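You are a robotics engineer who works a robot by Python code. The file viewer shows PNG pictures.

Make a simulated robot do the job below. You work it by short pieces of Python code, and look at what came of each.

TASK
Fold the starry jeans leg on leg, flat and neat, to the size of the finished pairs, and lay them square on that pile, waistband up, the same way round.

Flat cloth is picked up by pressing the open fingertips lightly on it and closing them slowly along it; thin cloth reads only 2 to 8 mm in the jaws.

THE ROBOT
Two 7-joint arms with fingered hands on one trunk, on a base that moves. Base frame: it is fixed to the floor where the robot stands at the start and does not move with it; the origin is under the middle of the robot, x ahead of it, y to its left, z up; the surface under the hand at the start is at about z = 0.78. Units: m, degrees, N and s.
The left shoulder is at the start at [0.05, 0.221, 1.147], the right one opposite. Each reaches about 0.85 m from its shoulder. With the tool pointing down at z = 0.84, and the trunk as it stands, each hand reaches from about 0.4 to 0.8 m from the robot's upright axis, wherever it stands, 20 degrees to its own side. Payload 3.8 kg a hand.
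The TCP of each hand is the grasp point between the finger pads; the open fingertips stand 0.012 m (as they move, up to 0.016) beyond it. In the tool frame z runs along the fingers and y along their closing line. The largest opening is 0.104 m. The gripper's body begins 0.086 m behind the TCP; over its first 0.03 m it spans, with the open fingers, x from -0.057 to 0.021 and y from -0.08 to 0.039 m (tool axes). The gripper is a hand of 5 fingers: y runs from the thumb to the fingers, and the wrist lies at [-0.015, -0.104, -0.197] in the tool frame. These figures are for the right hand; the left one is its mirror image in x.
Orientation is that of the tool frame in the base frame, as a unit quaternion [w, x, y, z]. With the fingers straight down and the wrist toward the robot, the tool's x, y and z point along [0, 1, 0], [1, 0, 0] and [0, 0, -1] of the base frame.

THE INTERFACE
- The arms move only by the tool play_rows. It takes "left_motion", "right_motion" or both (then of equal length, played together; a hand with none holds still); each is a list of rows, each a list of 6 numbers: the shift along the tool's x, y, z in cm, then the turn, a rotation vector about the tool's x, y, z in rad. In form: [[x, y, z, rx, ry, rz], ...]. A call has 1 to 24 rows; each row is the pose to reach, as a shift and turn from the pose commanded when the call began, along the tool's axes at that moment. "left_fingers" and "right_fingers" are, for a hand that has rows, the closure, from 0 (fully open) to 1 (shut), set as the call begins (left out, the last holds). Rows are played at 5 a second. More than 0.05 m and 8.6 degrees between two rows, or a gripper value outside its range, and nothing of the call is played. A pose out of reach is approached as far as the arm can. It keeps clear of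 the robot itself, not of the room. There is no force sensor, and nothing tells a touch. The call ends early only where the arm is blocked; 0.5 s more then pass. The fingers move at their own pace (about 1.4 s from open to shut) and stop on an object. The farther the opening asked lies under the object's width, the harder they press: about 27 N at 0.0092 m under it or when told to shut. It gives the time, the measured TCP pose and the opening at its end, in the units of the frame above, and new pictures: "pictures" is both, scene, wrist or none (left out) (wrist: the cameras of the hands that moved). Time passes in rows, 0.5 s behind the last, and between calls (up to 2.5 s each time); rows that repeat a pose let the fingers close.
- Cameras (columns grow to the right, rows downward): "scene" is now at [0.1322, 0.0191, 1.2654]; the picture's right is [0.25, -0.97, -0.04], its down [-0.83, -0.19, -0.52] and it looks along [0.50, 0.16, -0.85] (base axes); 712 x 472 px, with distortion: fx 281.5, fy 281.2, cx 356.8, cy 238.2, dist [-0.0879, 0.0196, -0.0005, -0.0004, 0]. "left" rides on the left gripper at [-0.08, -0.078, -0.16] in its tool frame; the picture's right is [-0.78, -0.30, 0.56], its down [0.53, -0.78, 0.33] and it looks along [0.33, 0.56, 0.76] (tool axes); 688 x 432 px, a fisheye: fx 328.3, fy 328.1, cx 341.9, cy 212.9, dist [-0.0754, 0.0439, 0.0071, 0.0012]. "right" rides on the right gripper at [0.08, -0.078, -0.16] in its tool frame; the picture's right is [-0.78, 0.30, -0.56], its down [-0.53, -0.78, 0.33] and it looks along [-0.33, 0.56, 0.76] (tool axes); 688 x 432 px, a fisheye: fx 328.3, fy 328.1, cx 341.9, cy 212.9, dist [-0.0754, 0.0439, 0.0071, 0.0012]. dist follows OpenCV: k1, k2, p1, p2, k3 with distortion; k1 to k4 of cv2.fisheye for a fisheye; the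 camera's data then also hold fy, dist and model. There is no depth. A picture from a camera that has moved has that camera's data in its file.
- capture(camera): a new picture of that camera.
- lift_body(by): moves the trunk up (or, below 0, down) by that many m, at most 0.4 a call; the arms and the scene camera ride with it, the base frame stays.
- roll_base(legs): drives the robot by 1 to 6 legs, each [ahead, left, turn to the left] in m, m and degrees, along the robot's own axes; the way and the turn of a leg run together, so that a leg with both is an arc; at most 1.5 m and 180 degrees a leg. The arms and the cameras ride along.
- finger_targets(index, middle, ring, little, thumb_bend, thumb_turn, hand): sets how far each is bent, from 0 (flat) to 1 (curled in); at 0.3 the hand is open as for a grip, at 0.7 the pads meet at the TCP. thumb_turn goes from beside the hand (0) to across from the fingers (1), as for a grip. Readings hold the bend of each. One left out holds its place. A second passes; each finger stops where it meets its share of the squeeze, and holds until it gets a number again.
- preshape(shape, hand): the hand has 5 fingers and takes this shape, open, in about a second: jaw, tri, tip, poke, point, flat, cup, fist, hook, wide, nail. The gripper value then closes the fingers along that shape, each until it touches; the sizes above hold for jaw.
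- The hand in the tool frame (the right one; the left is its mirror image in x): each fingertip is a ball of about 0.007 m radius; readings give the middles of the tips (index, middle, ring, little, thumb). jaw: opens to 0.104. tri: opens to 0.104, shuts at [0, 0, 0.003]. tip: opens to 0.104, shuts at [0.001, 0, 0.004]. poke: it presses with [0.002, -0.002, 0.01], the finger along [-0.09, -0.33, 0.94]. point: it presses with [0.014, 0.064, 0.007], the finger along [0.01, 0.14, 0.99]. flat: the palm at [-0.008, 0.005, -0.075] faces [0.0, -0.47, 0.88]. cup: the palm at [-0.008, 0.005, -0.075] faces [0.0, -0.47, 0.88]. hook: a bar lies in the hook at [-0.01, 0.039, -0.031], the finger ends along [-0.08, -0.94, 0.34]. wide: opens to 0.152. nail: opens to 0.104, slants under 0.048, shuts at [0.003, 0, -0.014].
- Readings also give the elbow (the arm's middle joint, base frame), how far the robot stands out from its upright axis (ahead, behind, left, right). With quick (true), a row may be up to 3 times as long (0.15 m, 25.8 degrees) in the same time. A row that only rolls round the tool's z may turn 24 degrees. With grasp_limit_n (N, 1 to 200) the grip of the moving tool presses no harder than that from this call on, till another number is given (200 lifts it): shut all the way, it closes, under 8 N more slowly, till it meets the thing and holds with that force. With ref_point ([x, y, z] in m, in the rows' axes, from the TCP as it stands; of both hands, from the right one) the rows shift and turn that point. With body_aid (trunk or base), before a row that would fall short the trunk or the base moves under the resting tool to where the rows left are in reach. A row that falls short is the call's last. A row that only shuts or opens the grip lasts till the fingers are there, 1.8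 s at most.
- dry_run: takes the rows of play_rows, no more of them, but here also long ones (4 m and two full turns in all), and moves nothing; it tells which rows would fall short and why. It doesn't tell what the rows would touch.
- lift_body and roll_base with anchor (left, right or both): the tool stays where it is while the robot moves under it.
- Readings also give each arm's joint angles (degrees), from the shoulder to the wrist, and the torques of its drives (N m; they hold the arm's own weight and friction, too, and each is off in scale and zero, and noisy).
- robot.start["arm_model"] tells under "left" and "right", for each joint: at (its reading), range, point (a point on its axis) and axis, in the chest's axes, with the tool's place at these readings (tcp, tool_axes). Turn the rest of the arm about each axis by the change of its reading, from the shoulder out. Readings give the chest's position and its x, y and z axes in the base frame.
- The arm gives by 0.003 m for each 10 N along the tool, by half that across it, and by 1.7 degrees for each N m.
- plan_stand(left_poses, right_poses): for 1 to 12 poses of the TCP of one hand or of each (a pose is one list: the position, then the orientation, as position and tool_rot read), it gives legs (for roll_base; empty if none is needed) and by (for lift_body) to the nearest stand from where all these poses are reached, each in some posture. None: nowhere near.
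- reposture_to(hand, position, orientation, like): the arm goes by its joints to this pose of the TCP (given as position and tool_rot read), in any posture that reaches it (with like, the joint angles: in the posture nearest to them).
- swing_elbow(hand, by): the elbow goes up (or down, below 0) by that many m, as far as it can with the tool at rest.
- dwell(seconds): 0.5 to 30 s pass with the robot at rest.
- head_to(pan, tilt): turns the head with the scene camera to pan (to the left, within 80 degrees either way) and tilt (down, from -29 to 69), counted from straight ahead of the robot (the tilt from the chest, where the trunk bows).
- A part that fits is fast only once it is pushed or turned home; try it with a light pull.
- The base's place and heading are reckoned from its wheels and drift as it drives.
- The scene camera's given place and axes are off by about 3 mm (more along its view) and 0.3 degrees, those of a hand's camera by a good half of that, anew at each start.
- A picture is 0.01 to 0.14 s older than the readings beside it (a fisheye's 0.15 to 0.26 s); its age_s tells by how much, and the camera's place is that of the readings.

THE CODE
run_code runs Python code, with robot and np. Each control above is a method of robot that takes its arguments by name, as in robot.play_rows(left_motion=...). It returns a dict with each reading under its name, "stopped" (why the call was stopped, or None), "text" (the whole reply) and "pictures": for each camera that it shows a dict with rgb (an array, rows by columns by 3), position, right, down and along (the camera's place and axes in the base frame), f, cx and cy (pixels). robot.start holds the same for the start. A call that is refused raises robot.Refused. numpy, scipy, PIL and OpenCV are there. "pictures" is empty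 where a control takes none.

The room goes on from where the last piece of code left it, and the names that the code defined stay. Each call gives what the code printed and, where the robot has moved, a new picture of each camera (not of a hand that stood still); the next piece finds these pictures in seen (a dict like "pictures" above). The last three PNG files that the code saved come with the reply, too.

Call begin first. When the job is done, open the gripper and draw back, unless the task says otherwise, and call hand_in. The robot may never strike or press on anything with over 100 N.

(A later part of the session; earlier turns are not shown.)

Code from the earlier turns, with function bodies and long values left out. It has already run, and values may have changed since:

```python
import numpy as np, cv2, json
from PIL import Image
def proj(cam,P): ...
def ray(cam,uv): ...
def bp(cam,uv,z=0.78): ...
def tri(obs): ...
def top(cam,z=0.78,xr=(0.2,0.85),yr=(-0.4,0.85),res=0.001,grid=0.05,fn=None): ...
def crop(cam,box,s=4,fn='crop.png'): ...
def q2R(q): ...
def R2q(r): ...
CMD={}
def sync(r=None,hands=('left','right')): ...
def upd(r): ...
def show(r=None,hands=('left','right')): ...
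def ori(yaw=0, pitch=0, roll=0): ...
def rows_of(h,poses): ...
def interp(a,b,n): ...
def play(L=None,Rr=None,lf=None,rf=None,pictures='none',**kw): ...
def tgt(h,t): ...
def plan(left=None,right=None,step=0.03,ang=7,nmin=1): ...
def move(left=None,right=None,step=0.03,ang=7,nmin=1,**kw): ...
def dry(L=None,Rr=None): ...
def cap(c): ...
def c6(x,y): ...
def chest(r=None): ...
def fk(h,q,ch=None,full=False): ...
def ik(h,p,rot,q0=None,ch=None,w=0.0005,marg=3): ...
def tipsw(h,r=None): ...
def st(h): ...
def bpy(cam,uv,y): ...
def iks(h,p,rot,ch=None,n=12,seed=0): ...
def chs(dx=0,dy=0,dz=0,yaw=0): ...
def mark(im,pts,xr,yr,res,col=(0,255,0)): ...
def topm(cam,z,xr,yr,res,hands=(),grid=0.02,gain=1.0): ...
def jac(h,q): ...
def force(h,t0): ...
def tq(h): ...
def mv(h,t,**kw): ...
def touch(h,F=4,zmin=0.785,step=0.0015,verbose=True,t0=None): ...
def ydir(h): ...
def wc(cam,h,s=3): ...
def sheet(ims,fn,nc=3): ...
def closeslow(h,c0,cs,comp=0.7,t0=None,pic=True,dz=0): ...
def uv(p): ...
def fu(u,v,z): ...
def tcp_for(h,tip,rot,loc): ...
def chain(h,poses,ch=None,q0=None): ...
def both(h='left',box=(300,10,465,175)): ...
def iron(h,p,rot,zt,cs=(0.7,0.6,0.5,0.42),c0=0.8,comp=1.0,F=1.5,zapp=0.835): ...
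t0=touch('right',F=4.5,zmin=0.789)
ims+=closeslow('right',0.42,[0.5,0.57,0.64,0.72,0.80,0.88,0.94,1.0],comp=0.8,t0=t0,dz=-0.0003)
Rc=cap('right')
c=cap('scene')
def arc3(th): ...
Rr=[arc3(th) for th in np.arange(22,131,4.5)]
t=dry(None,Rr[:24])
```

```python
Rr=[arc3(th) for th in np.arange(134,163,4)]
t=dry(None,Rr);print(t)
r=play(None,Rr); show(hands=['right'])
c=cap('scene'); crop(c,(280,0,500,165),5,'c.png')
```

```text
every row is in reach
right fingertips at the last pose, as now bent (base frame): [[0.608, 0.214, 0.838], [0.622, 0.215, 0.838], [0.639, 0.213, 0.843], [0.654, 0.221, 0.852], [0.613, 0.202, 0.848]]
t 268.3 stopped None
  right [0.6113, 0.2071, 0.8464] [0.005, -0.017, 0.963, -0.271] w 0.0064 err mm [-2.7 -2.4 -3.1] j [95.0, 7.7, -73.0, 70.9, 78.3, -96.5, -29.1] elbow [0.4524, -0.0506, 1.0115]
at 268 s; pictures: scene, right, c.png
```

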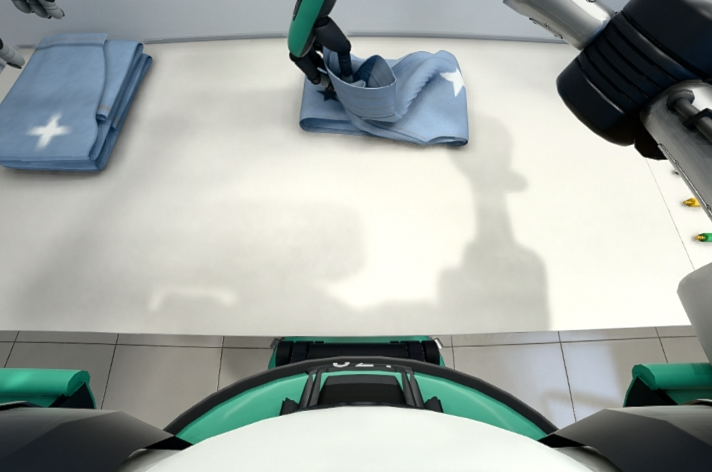

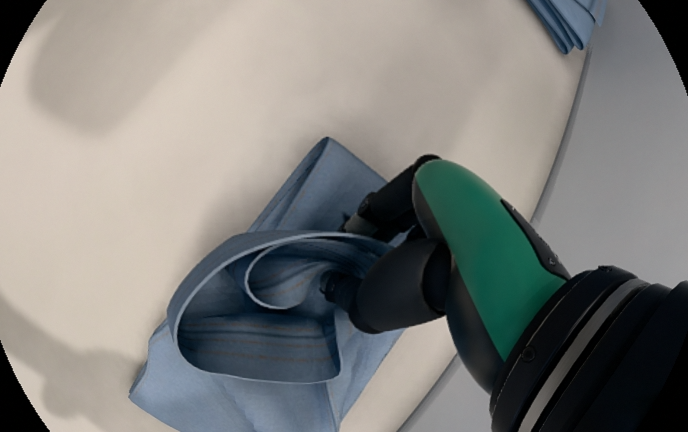

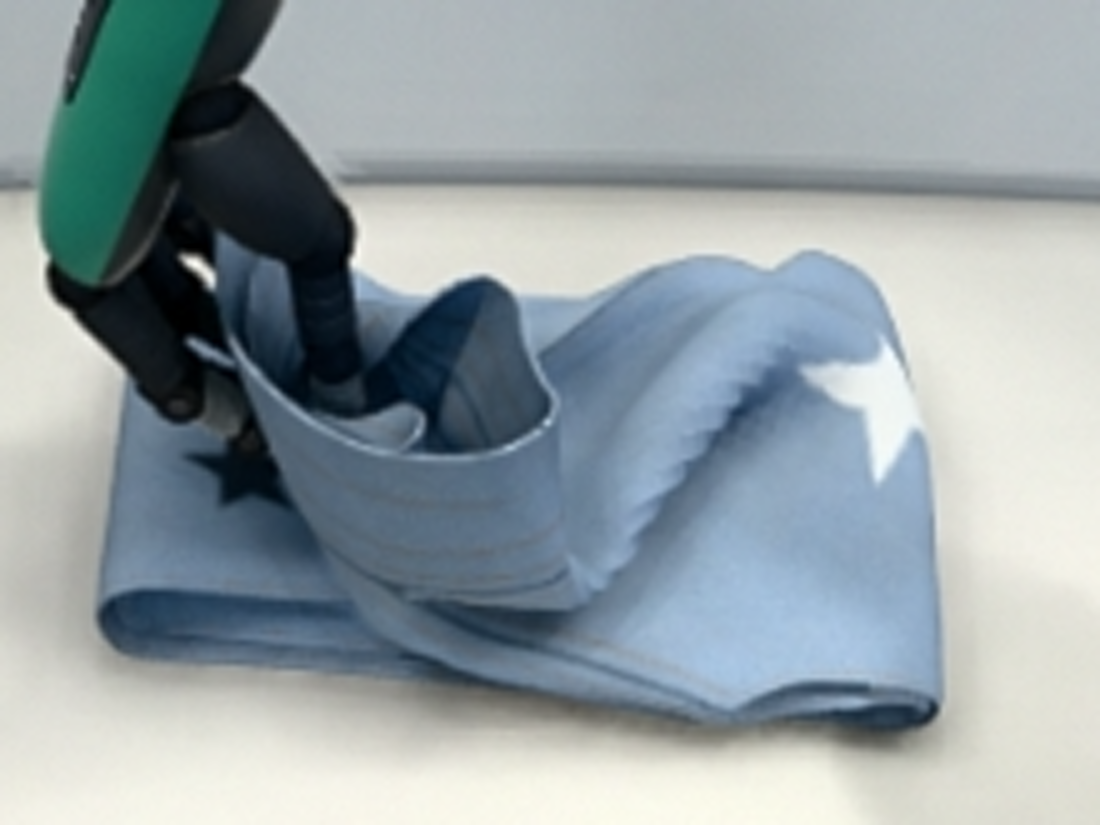

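```python
pl=plan(right=([0.614,0.222,0.828],ori(92,-36)),step=0.006); print(dry(*pl))
r=play(*pl); show(hands=['right'])
c=cap('scene'); crop(c,(280,0,500,165),5,'c.png')
top(c,0.797,(0.5,0.78),(-0.06,0.34),0.0005,0.02,'t_scene.png');
```

```text
every row is in reach
right fingertips at the last pose, as now bent (base frame): [[0.608, 0.226, 0.816], [0.622, 0.226, 0.816], [0.639, 0.225, 0.821], [0.654, 0.234, 0.83], [0.613, 0.214, 0.827]]
t 270.6 stopped None
  right [0.6124, 0.2184, 0.8238] [0.006, -0.016, 0.949, -0.314] w 0.0064 err mm [-1.6 -3.6 -4.2] j [94.9, 2.0, -76.4, 64.4, 75.5, -97.1, -29.6] elbow [0.4485, -0.021, 1.0094]
at 271 s; pictures: scene, right, c.png, t_scene.png
```

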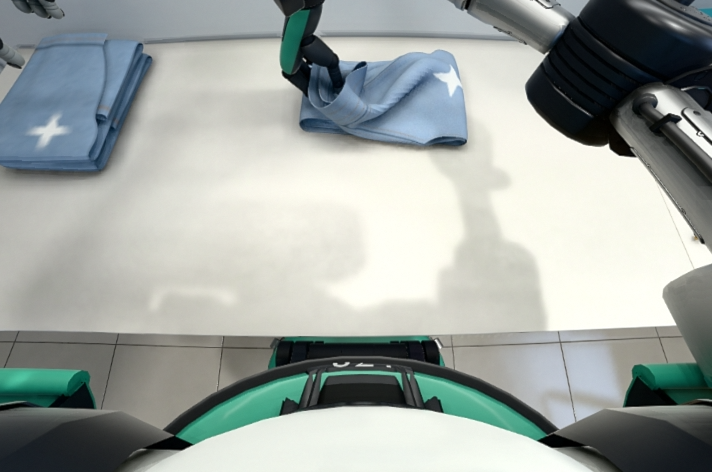

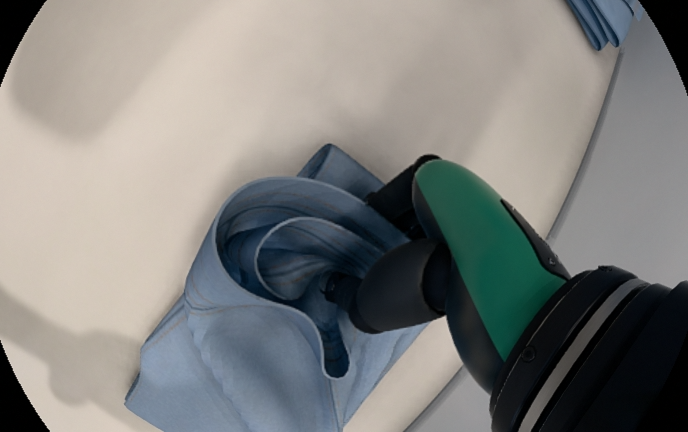

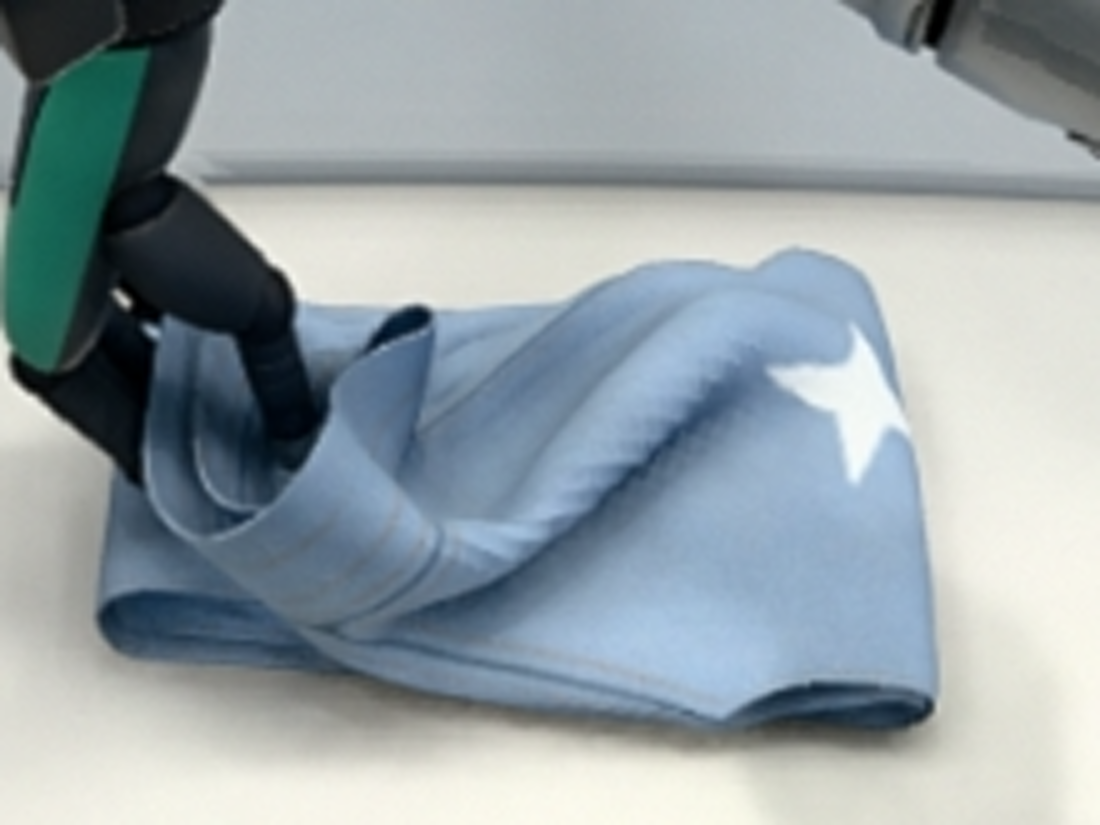

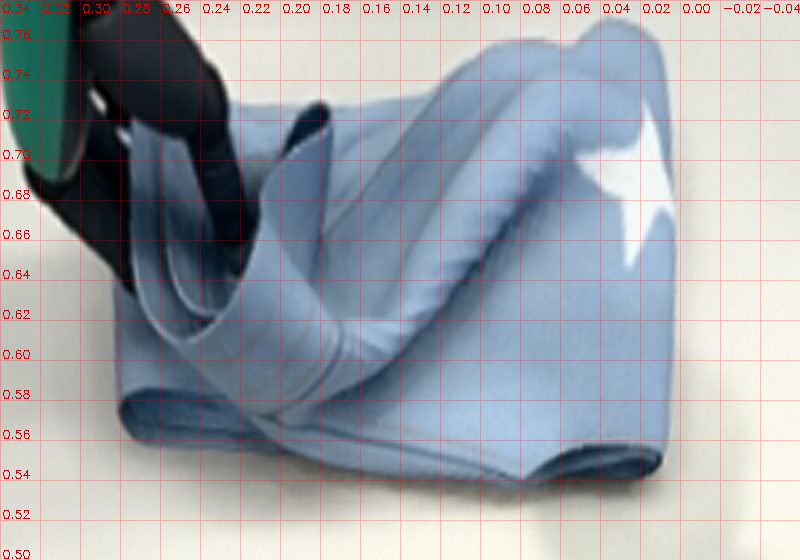

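```python
box=(285,0,450,165)
r=move(right=([0.614,0.236,0.834],ori(92,-30)),rf=0.7,nmin=4); ims=both('right',box)
r=move(right=([0.614,0.262,0.858],ori(92,-22)),rf=0.5,nmin=5); ims+=both('right',box)
r=move(right=([0.614,0.275,0.91],ori(92,-15)),step=0.008); ims+=both('right',box)
show(hands=['right'])
sheet(ims,'close.png',2)
c=cap('scene'); crop(c,(280,0,500,165),5,'c.png');
```

```text
t 276.0 stopped None
  right [0.6108, 0.2737, 0.9057] [0.002, -0.02, 0.99, -0.138] w 0.0502 err mm [-3.2 -1.3 -4.3] j [96.5, 3.5, -64.5, 67.1, 82.9, -90.9, -29.5] elbow [0.4473, -0.0305, 1.0239]
at 276 s; pictures: scene, right, close.png, c.png
```

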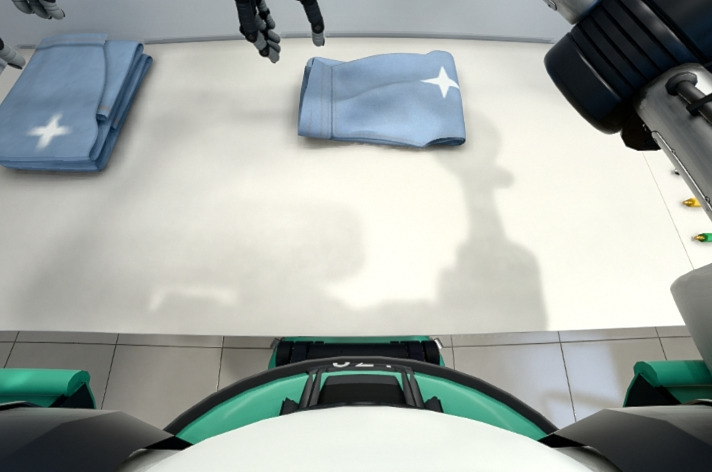

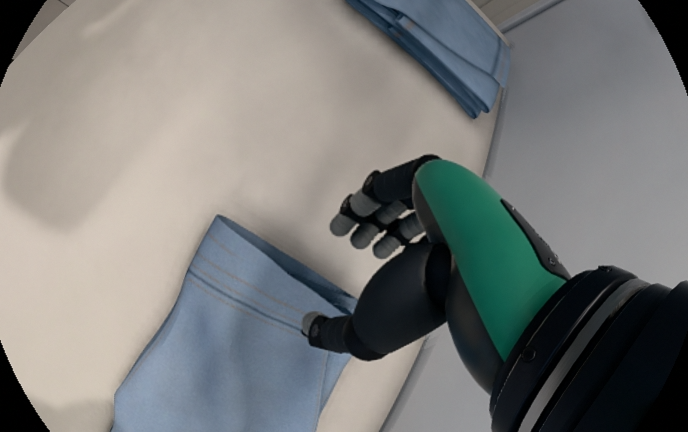

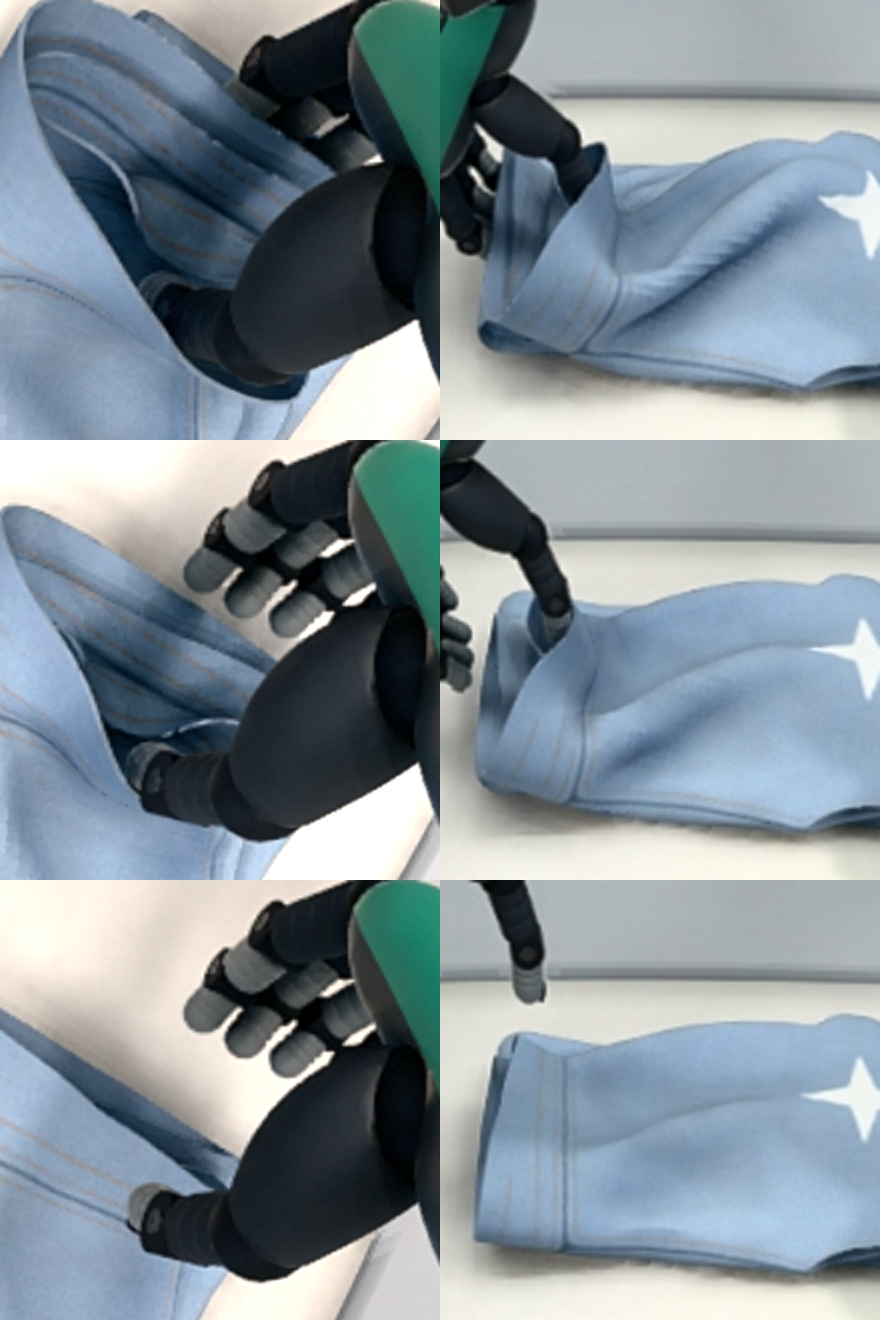

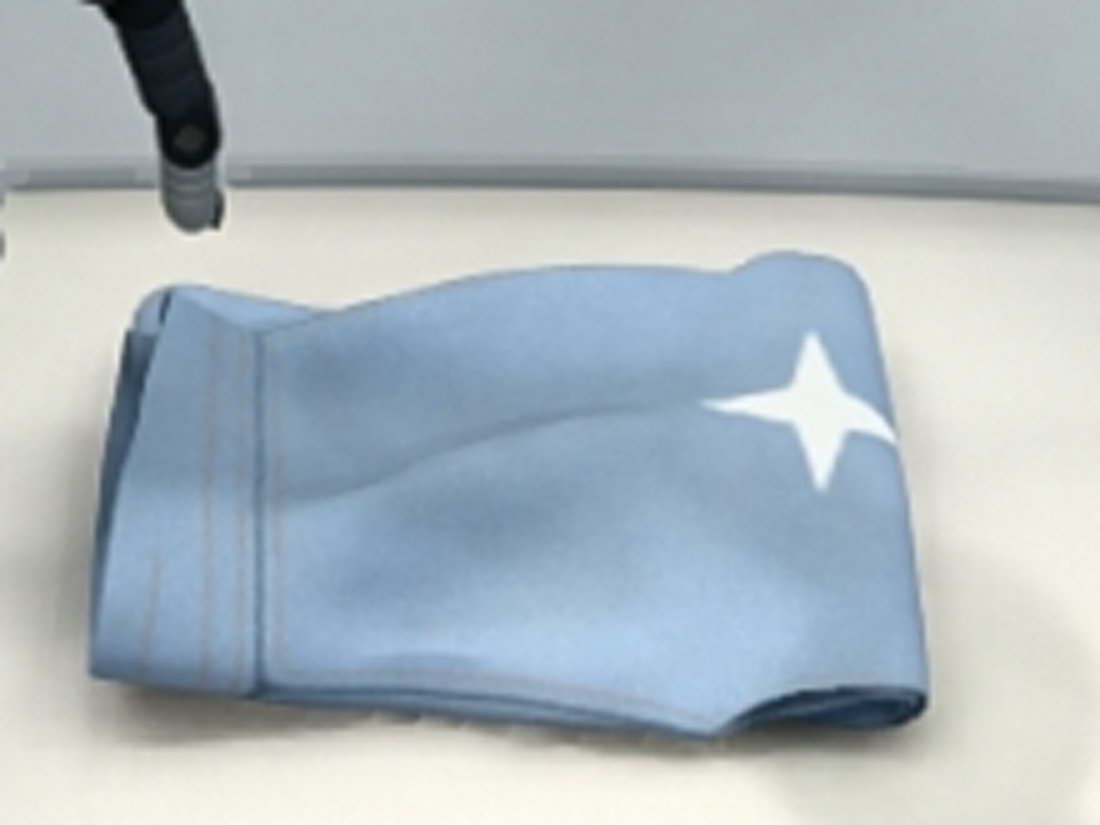

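```python
r=move(right=([0.60,0.10,0.95],ori(80,0)))
r=move(right=([0.62,-0.02,0.90],ori(70,10)),left=([0.62,0.34,0.88],ori(-70,15)),lf=0.0,rf=0.0); show()
upd(robot.dwell(seconds=1))
Lc=cap('left');Rc=cap('right');c=cap('scene')
B1=(Lc,Rc,c)
def big(cam,box,s,gain=1.3):
    im=np.clip(cam['rgb'][box[1]:box[3],box[0]:box[2]]*gain,0,255).astype(np.uint8)
    return cv2.resize(im,None,fx=s,fy=s,interpolation=cv2.INTER_CUBIC)
Image.fromarray(big(Lc,(300,0,600,260),4)).save('l.png');Image.fromarray(big(Rc,(100,0,400,260),4,1.1)).save('r.png')
```

```text
t 280.7 stopped None
  left [0.6181, 0.3383, 0.8805] [0.129, 0.976, 0.173, 0.021] w 0.1017 err mm [-1.9 -1.7  0.5] j [85.1, 61.7, -67.3, 99.2, 116.6, -56.3, -45.7] elbow [0.2895, 0.6404, 1.0132]
  right [0.6182, -0.0209, 0.8983] [0.018, 0.169, 0.982, 0.082] w 0.0982 err mm [-1.8 -0.9 -1.7] j [64.8, 60.7, -36.6, 101.4, 102.9, -72.4, -38.5] elbow [0.304, -0.2899, 0.9721]
at 282 s; pictures: scene, right, left, l.png, r.png
```

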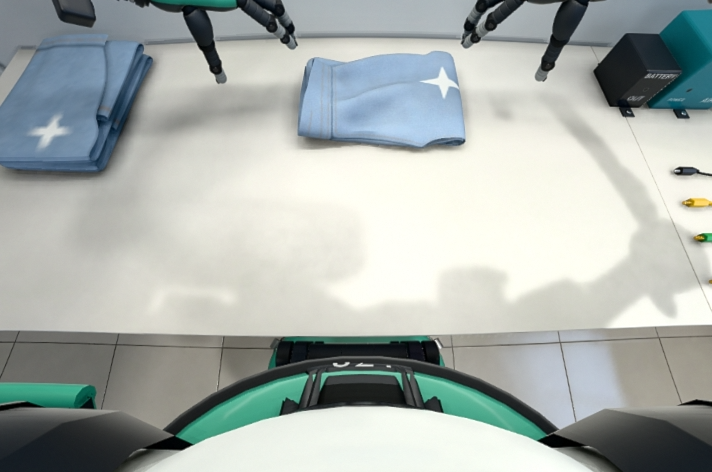

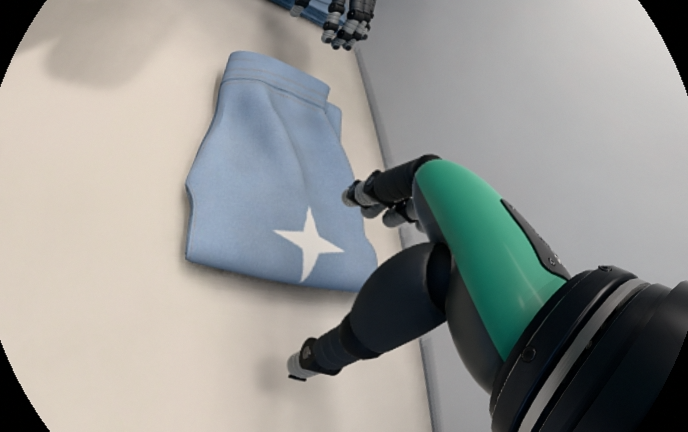

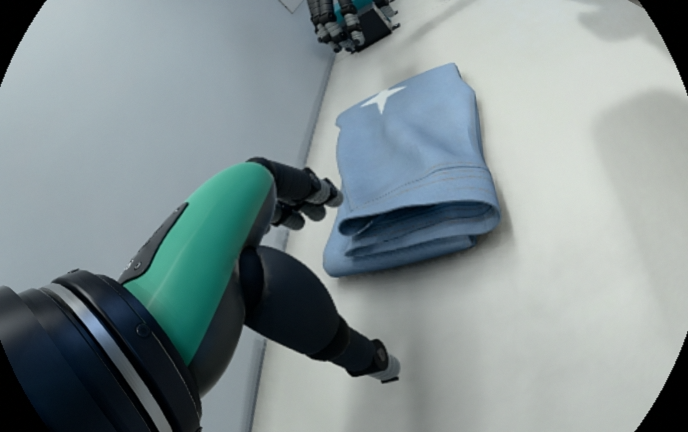

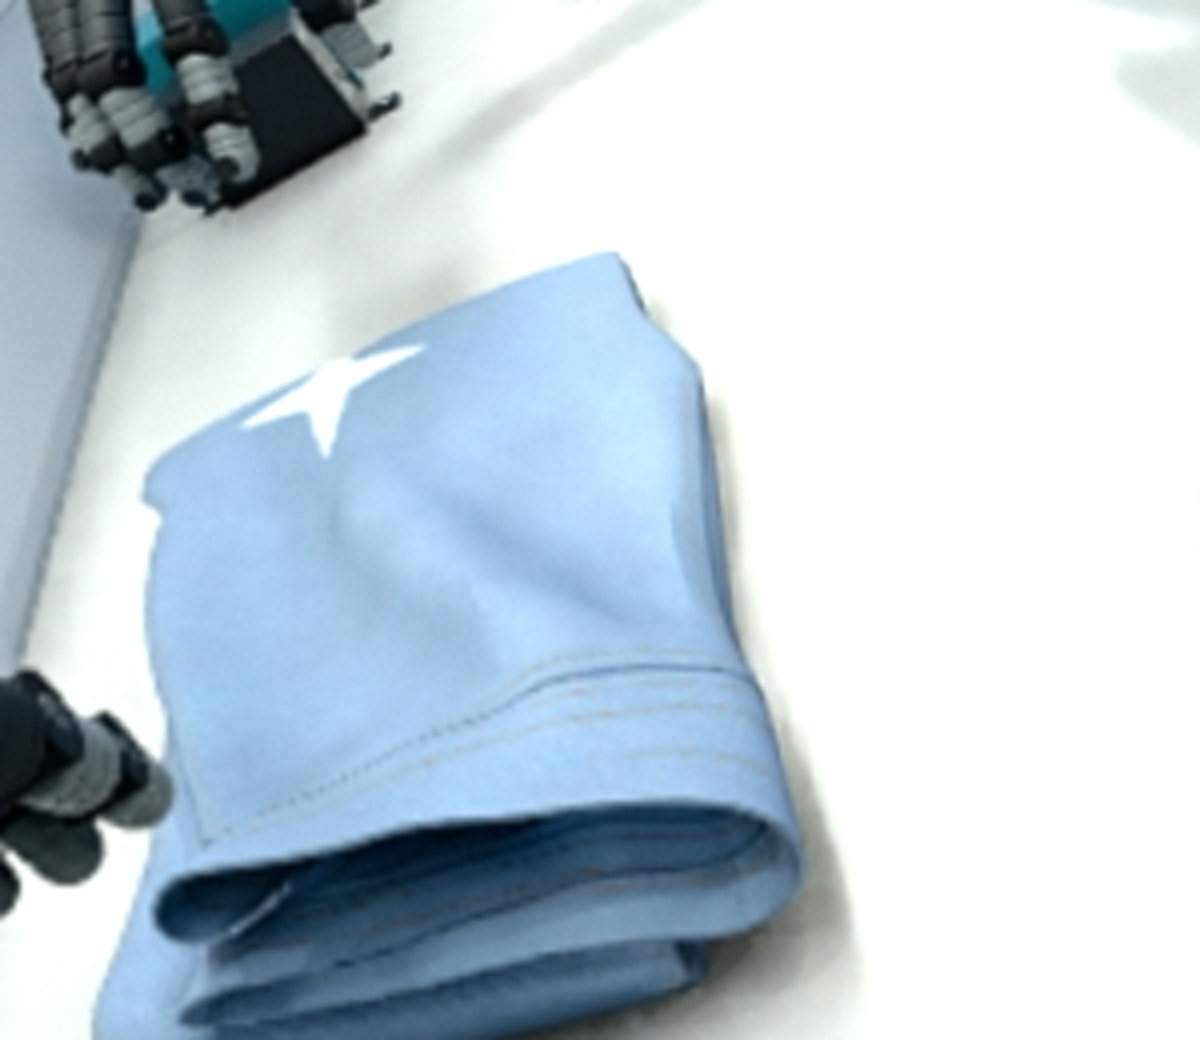

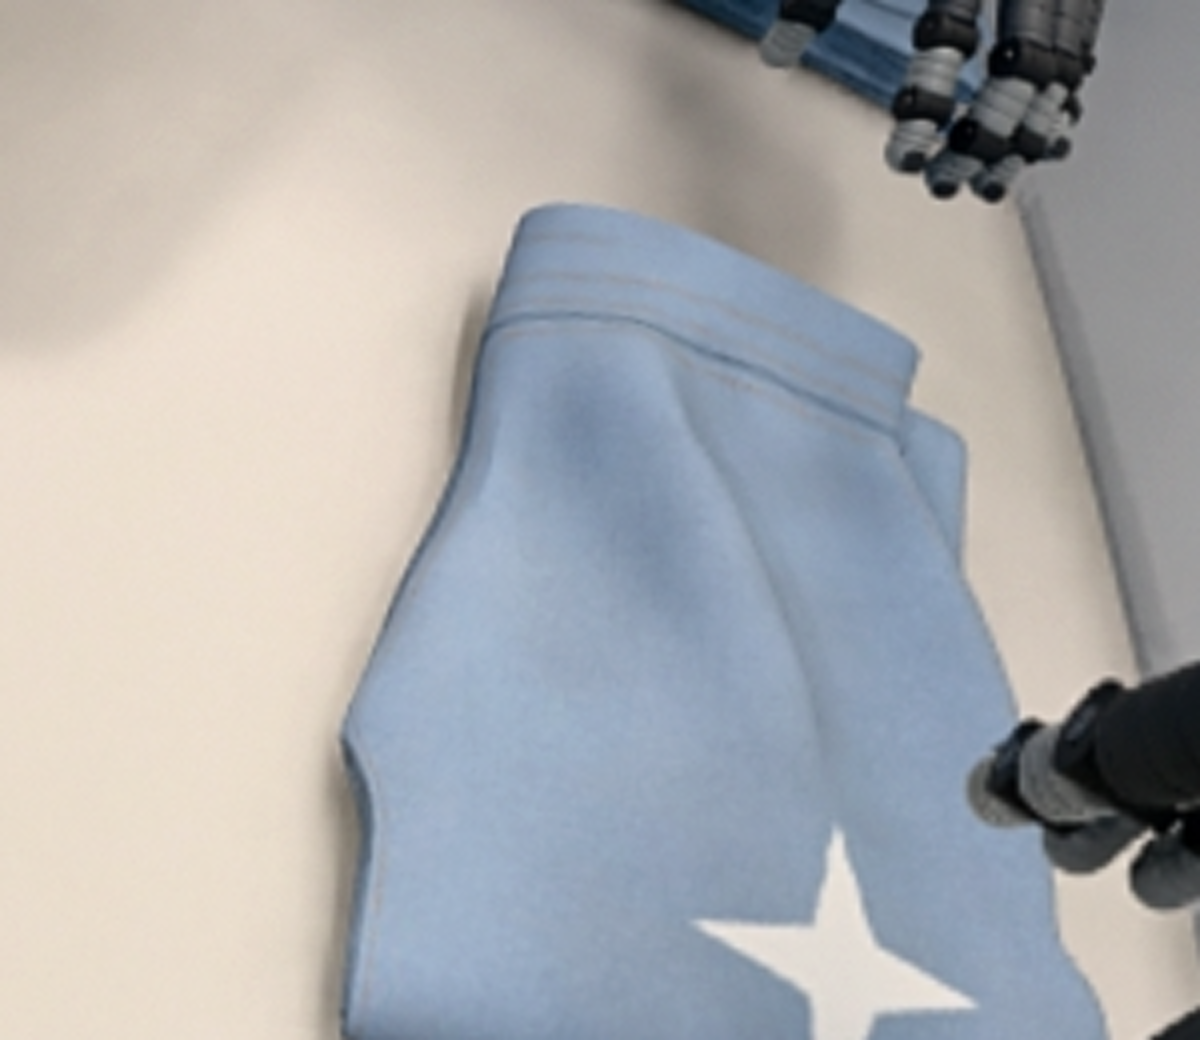

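```python
def cs5(x,y): return (280+x/5-0.4,y/5-0.4)
def cl4(x,y): return (300+x/4-0.37,y/4-0.37)
def cr4(x,y): return (100+x/4-0.37,y/4-0.37)
pts={'star tip':[(c,cs5(703,404)),(Lc,cl4(326,458)),(Rc,cr4(836,825))],
'star near':[(c,cs5(821,492)),(Lc,cl4(428,347)),(Rc,cr4(693,920))],
'star far':[(c,cs5(812,332)),(Lc,cl4(240,428)),(Rc,cr4(976,1004))],
'crotch':[(c,cs5(712,733)),(Lc,cl4(700,370)),(Rc,cr4(342,738))],
'wb outer top':[(c,cs5(175,290)),(Lc,cl4(157,900)),(Rc,cr4(920,352))],
'wb seam outer':[(c,cs5(258,332)),(Lc,cl4(195,850)),(Rc,cr4(900,440))],
'wb centre':[(c,cs5(90,672)),(Lc,cl4(803,870))],
'wb lower outer':[(c,cs5(128,330)),(Lc,cl4(182,1020))],
'fold near':[(c,cs5(928,695)),(Rc,cr4(343,1025))]}
for k,o in pts.items():
    p,e=tri(o);print(k,np.round(p,3),np.round(e,4))
a=topm(Lc,0.80,(0.5,0.78),(-0.03,0.33),0.0006,gain=1.2); b=topm(Rc,0.805,(0.5,0.78),(-0.03,0.33),0.0006)
sheet([a,b],'t_h.png',2)
```

```text
star tip [0.655 0.083 0.817] [0.0025 0.0022 0.0004]
star near [0.617 0.046 0.818] [0.0022 0.0023 0.0001]
star far [0.692 0.043 0.82 ] [0.0018 0.0019 0.0001]
crotch [0.536 0.082 0.792] [0.0034 0.0031 0.0004]
wb outer top [0.673 0.261 0.842] [0.0022 0.0026 0.0008]
wb seam outer [0.677 0.235 0.824] [0.0013 0.0009 0.0007]
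wb centre [0.538 0.277 0.811] [0.0023 0.0023]
wb lower outer [0.678 0.28  0.821] [0.0026 0.0026]
fold near [0.548 0.011 0.803] [0.0024 0.0024]
at 282 s; pictures: t_h.png
```

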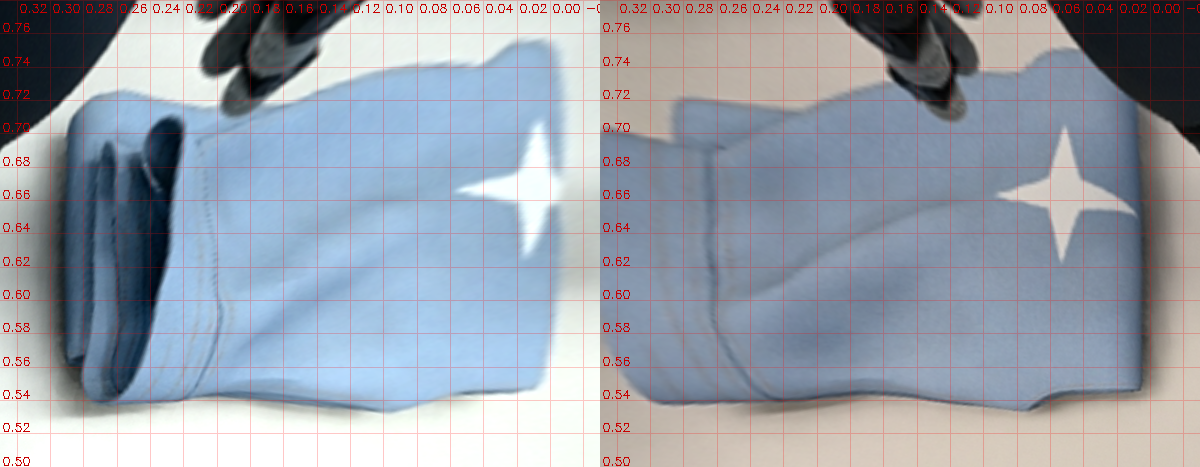

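```python
def press(h,p,rot,ztop,zmin,F=6,f=None,verbose=True,hold=2):
    mv(h,([p[0],p[1],ztop],rot),f=f,step=0.02,nmin=2)
    t0=tq(h)
    mv(h,[p[0],p[1],zmin+0.008],step=0.006)
    touch(h,F=F,zmin=zmin,step=0.002,verbose=False,t0=t0)
    if verbose: print(h,np.round(p,3),'cmd z %.3f'%CMD[h][0][2],'tips z',np.round(tipsw(h)[:,2],3),'F',np.round(force(h,t0),1))
    mv(h,[p[0],p[1],ztop],step=0.012)
move(left=([0.58,0.42,0.93],ori(-50,10)))
move(right=([0.62,0.0,0.88],ori(91,-8)),rf=0.7,nmin=5)
print(np.round(tipsw('right'),3))
press('right',[0.56,-0.004],ori(91,-8),0.84,0.796,F=6)
c=cap('scene'); crop(c,(280,0,500,165),5,'c.png');
```

```text
[[ 0.612  0.022  0.87 ]
 [ 0.628  0.022  0.87 ]
 [ 0.646  0.023  0.874]
 [ 0.66   0.027  0.886]
 [ 0.618 -0.028  0.879]]
right [ 0.56  -0.004] cmd z 0.802 tips z [0.797 0.798 0.8   0.813 0.805] F [ 0.1 -0.6  6.8]
at 289 s; pictures: scene, right, left, c.png
```

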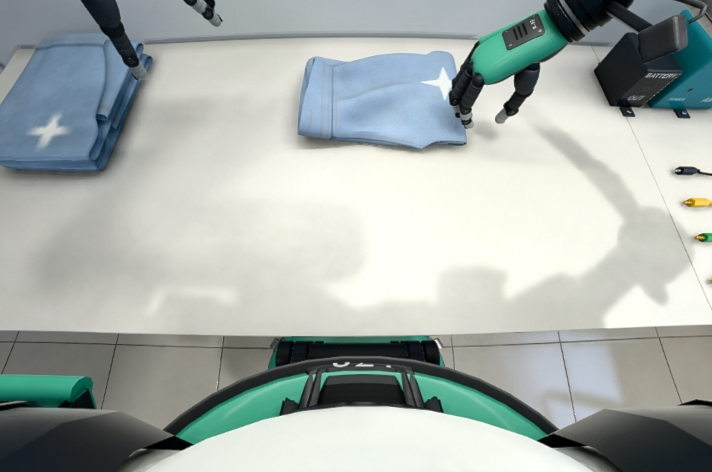

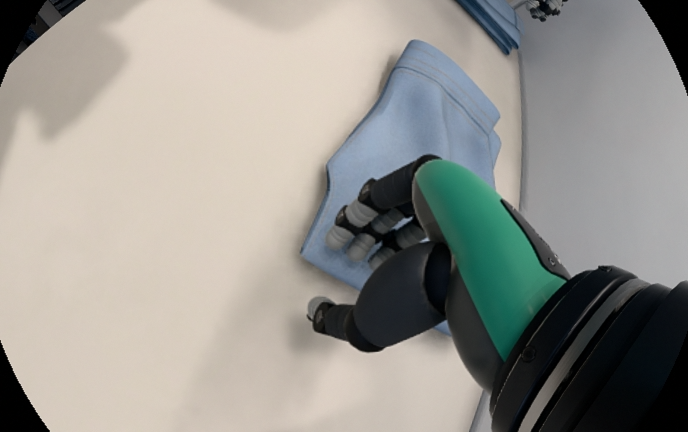

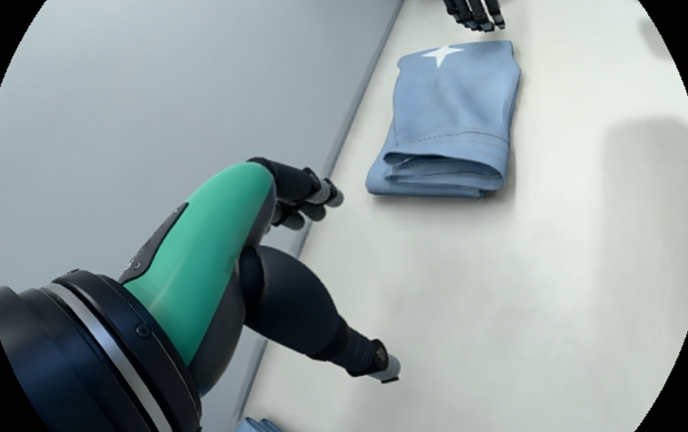

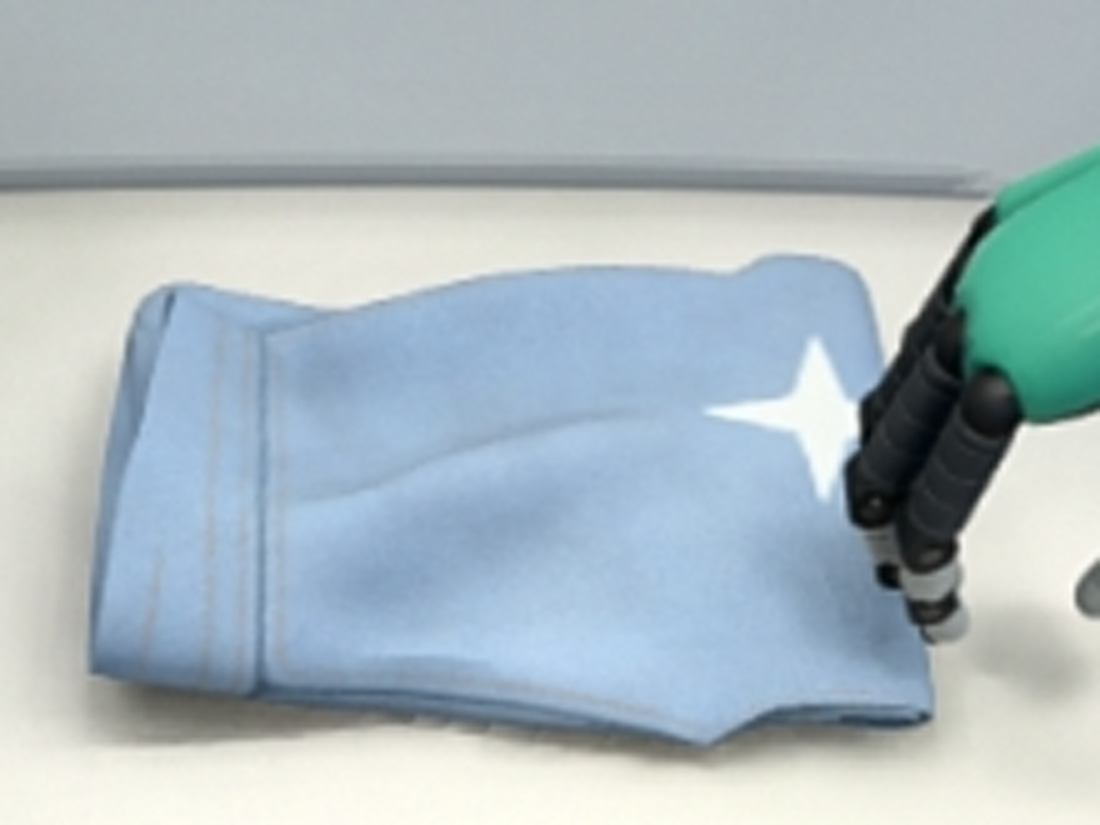

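```python
for x in (0.605,0.65,0.695):
    press('right',[x,-0.005],ori(91,-8),0.84,0.796,F=5)
move(right=([0.60,-0.08,0.90],ori(70,10)))
c=cap('scene'); crop(c,(280,0,500,165),5,'c.png');
```

```text
right [ 0.605 -0.005] cmd z 0.802 tips z [0.798 0.798 0.802 0.814 0.806] F [0.7 1.  7.6]
right [ 0.65  -0.005] cmd z 0.802 tips z [0.8   0.799 0.803 0.815 0.807] F [0.8 1.6 7.2]
right [ 0.695 -0.005] cmd z 0.802 tips z [0.799 0.801 0.804 0.816 0.808] F [0.4 1.7 8.2]
at 305 s; pictures: scene, right, c.png
```

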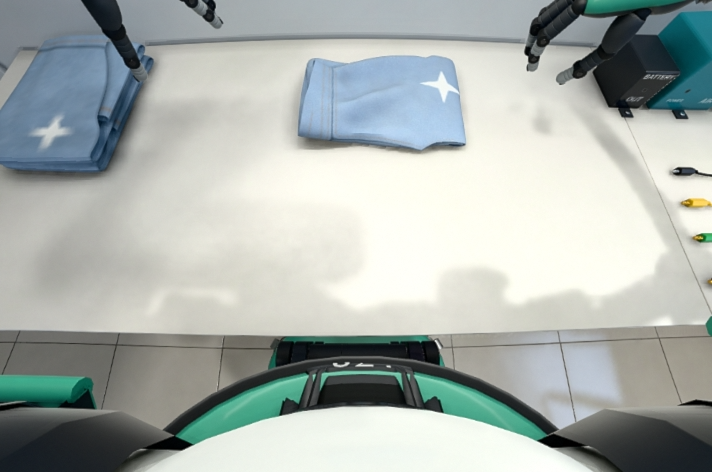

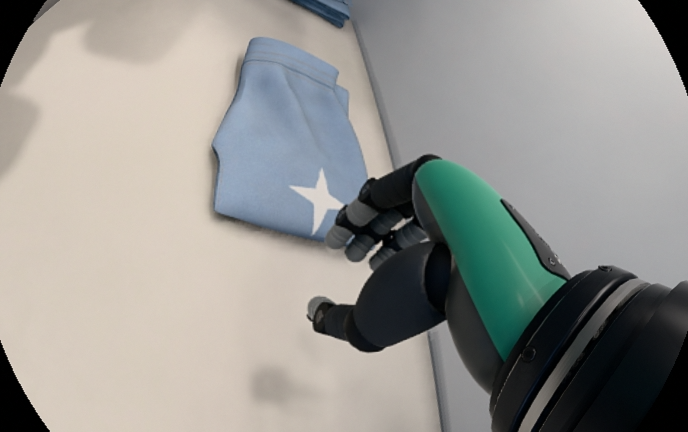

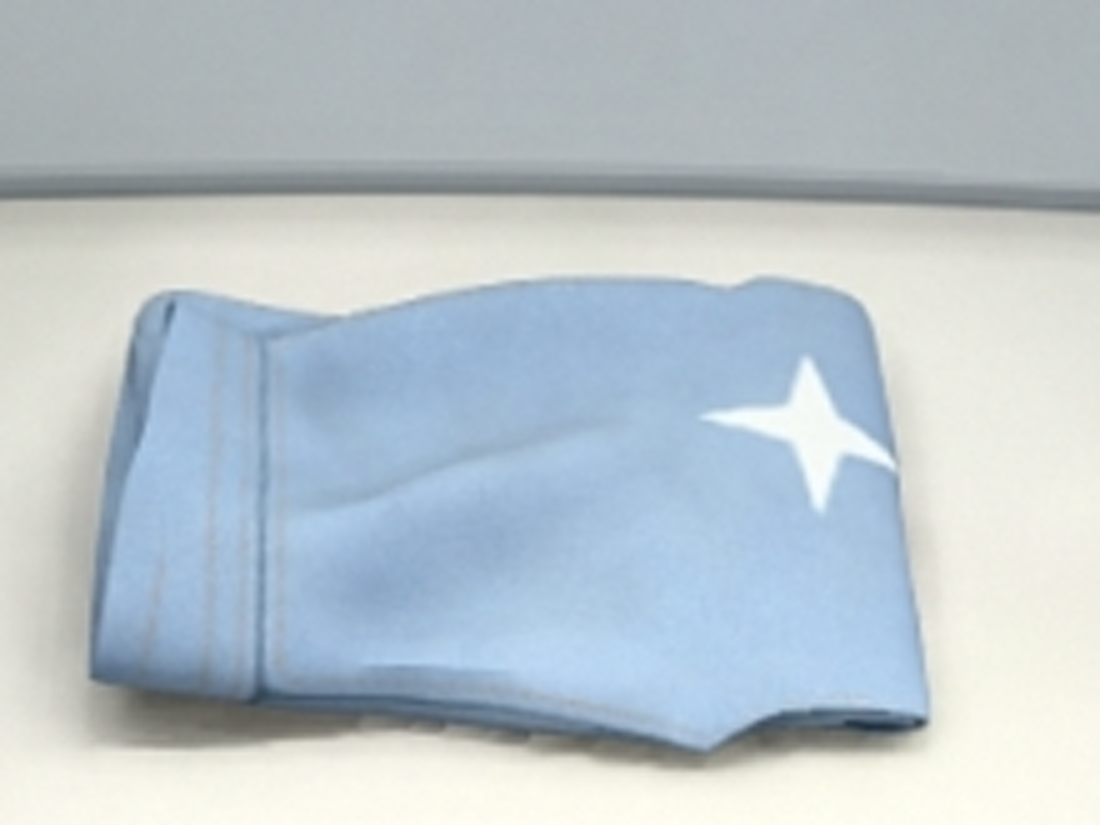

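```python
move(right=([0.58,0.05,0.90],ori(45,0)),left=([0.56,0.52,0.95],ori(-30,5)))
iron('right',[0.61,0.15],ori(35,0),0.811,cs=(0.7,0.6,0.5,0.4,0.3),zapp=0.85)
iron('right',[0.605,0.205],ori(40,0),0.811,cs=(0.7,0.6,0.5,0.4,0.3,0.2),zapp=0.855)
move(right=([0.60,0.0,0.92],ori(70,10)),left=([0.60,0.40,0.90],ori(-60,15)))
c=cap('scene'); crop(c,(280,0,500,165),5,'c.png');
```

```text
z 0.811 [0.6 1.3 1.8]
[[0.663, 0.193, 0.805], [0.671, 0.178, 0.805], [0.682, 0.165, 0.809], [0.689, 0.153, 0.823], [0.59, 0.134, 0.806]] [-0.8 -1.   2.1]
z 0.811 [1.2 1.2 1.3]
[[0.661, 0.26, 0.805], [0.671, 0.247, 0.805], [0.681, 0.233, 0.809], [0.69, 0.222, 0.825], [0.588, 0.192, 0.807]] [-0.2 -1.5  1.2]
at 333 s; pictures: scene, right, left, c.png
```

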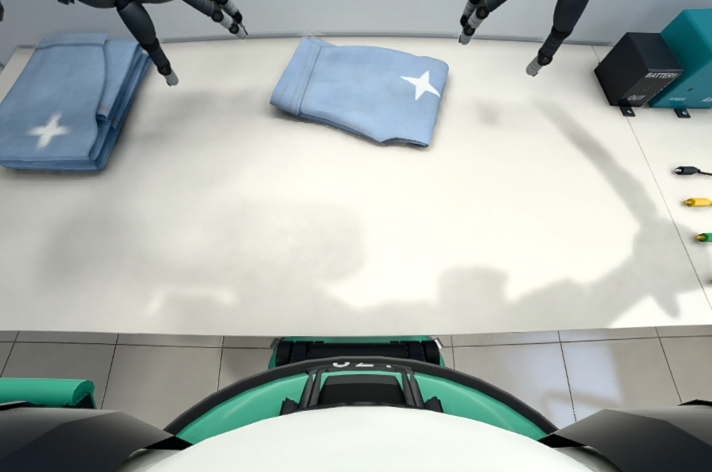

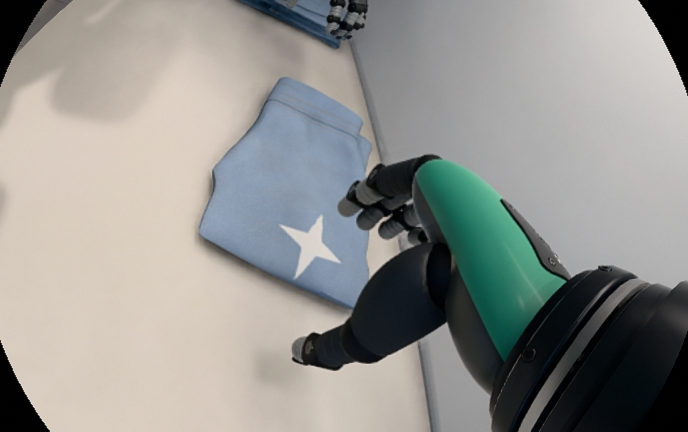

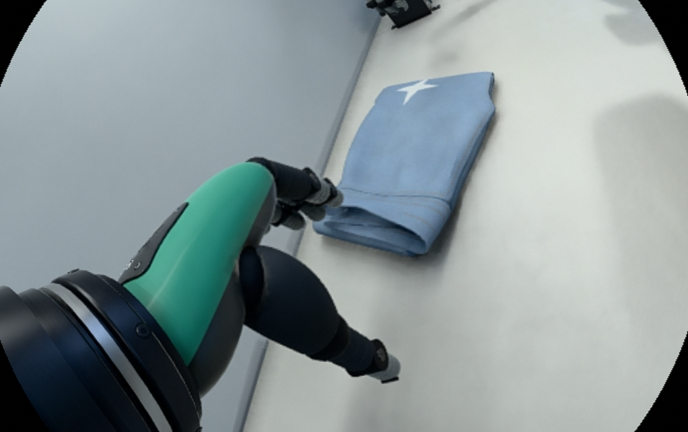

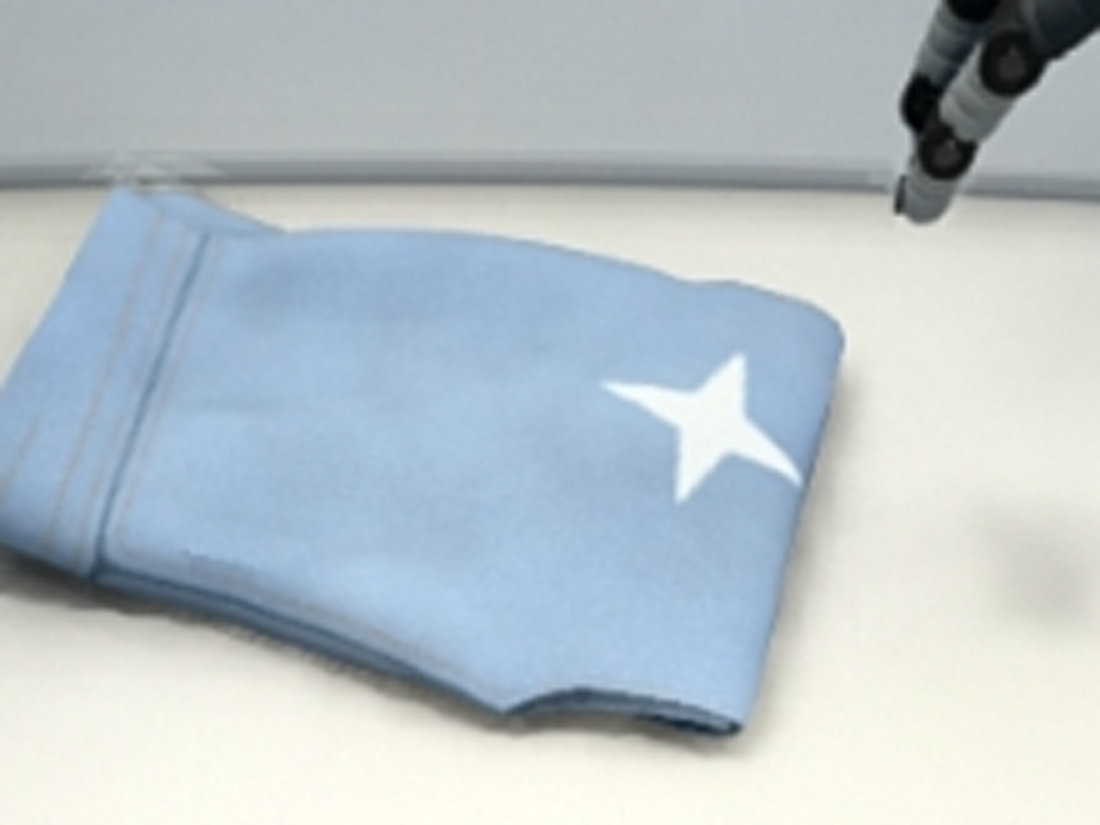

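```python
Lc=cap('left');Rc=cap('right');c=cap('scene')
a=topm(Lc,0.80,(0.5,0.82),(0.02,0.40),0.0006,gain=1.2); b=topm(c,0.80,(0.5,0.82),(0.02,0.40),0.0006)
sheet([a,b],'t_h.png',2)
Image.fromarray(big(Lc,(300,50,520,270),5)).save('l.png')
for dy in (-0.1,0,0.1):
  for x in (0.67,0.57):
    print(dy,x); print(chain('left',[([x-0.05,0.35,0.92],ori(0,0)),([x,0.31,0.88],ori(76,-10)),([x,0.31,0.80],ori(76,-20))],chs(0,dy,0)))
```

```text
-0.1 0.67
   [95, 70, -68, 115, 68, -75, 43] e=0.000 a=0.0 elbow [0.26, 0.56, 1.04]
   [101, 37, -78, 85, 61, -112, 114] e=0.000 a=0.0 elbow [0.39, 0.45, 1.04]
   [92, 41, -77, 83, 64, -101, 113] e=0.000 a=0.0 elbow [0.37, 0.47, 1.01]
-0.1 0.57
   [92, 87, -64, 136, 72, -74, 49] e=0.000 a=0.0 elbow [0.17, 0.58, 1.06]
   [109, 52, -88, 112, 74, -112, 129] e=0.000 a=0.0 elbow [0.34, 0.51, 1.07]
   [100, 56, -90, 110, 73, -98, 127] e=0.000 a=0.0 elbow [0.32, 0.52, 1.04]
0 0.67
   [102, 56, -75, 117, 63, -81, 58] e=0.000 a=0.0 elbow [0.32, 0.62, 1.05]
   [106, 24, -85, 79, 68, -112, 124] e=0.000 a=0.0 elbow [0.42, 0.49, 1.06]
   [97, 28, -84, 79, 69, -101, 123] e=0.000 a=0.0 elbow [0.41, 0.51, 1.02]
0 0.57
   [96, 67, -67, 138, 65, -88, 66] e=0.000 a=0.0 elbow [0.27, 0.65, 1.04]
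   [113, 35, -92, 106, 81, -112, 142] e=0.000 a=0.0 elbow [0.39, 0.54, 1.09]
   [104, 40, -94, 107, 77, -99, 140] e=0.000 a=0.0 elbow [0.38, 0.57, 1.05]
0.1 0.67
   [122, 40, -98, 112, 68, -76, 74] e=0.000 a=0.0 elbow [0.37, 0.66, 1.12]
   [115, 7, -98, 66, 82, -106, 130] e=0.000 a=0.0 elbow [0.43, 0.5, 1.1]
   [106, 12, -98, 69, 81, -95, 131] e=0.000 a=0.0 elbow [0.43, 0.53, 1.06]
0.1 0.57
   [105, 45, -78, 133, 62, -95, 81] e=0.000 a=0.0 elbow [0.36, 0.69, 1.06]
   [114, 17, -93, 95, 85, -112, 149] e=0.000 a=0.0 elbow [0.43, 0.56, 1.1]
   [105, 23, -96, 98, 81, -99, 148] e=0.000 a=0.0 elbow [0.42, 0.59, 1.05]
at 333 s; pictures: t_h.png, l.png
```

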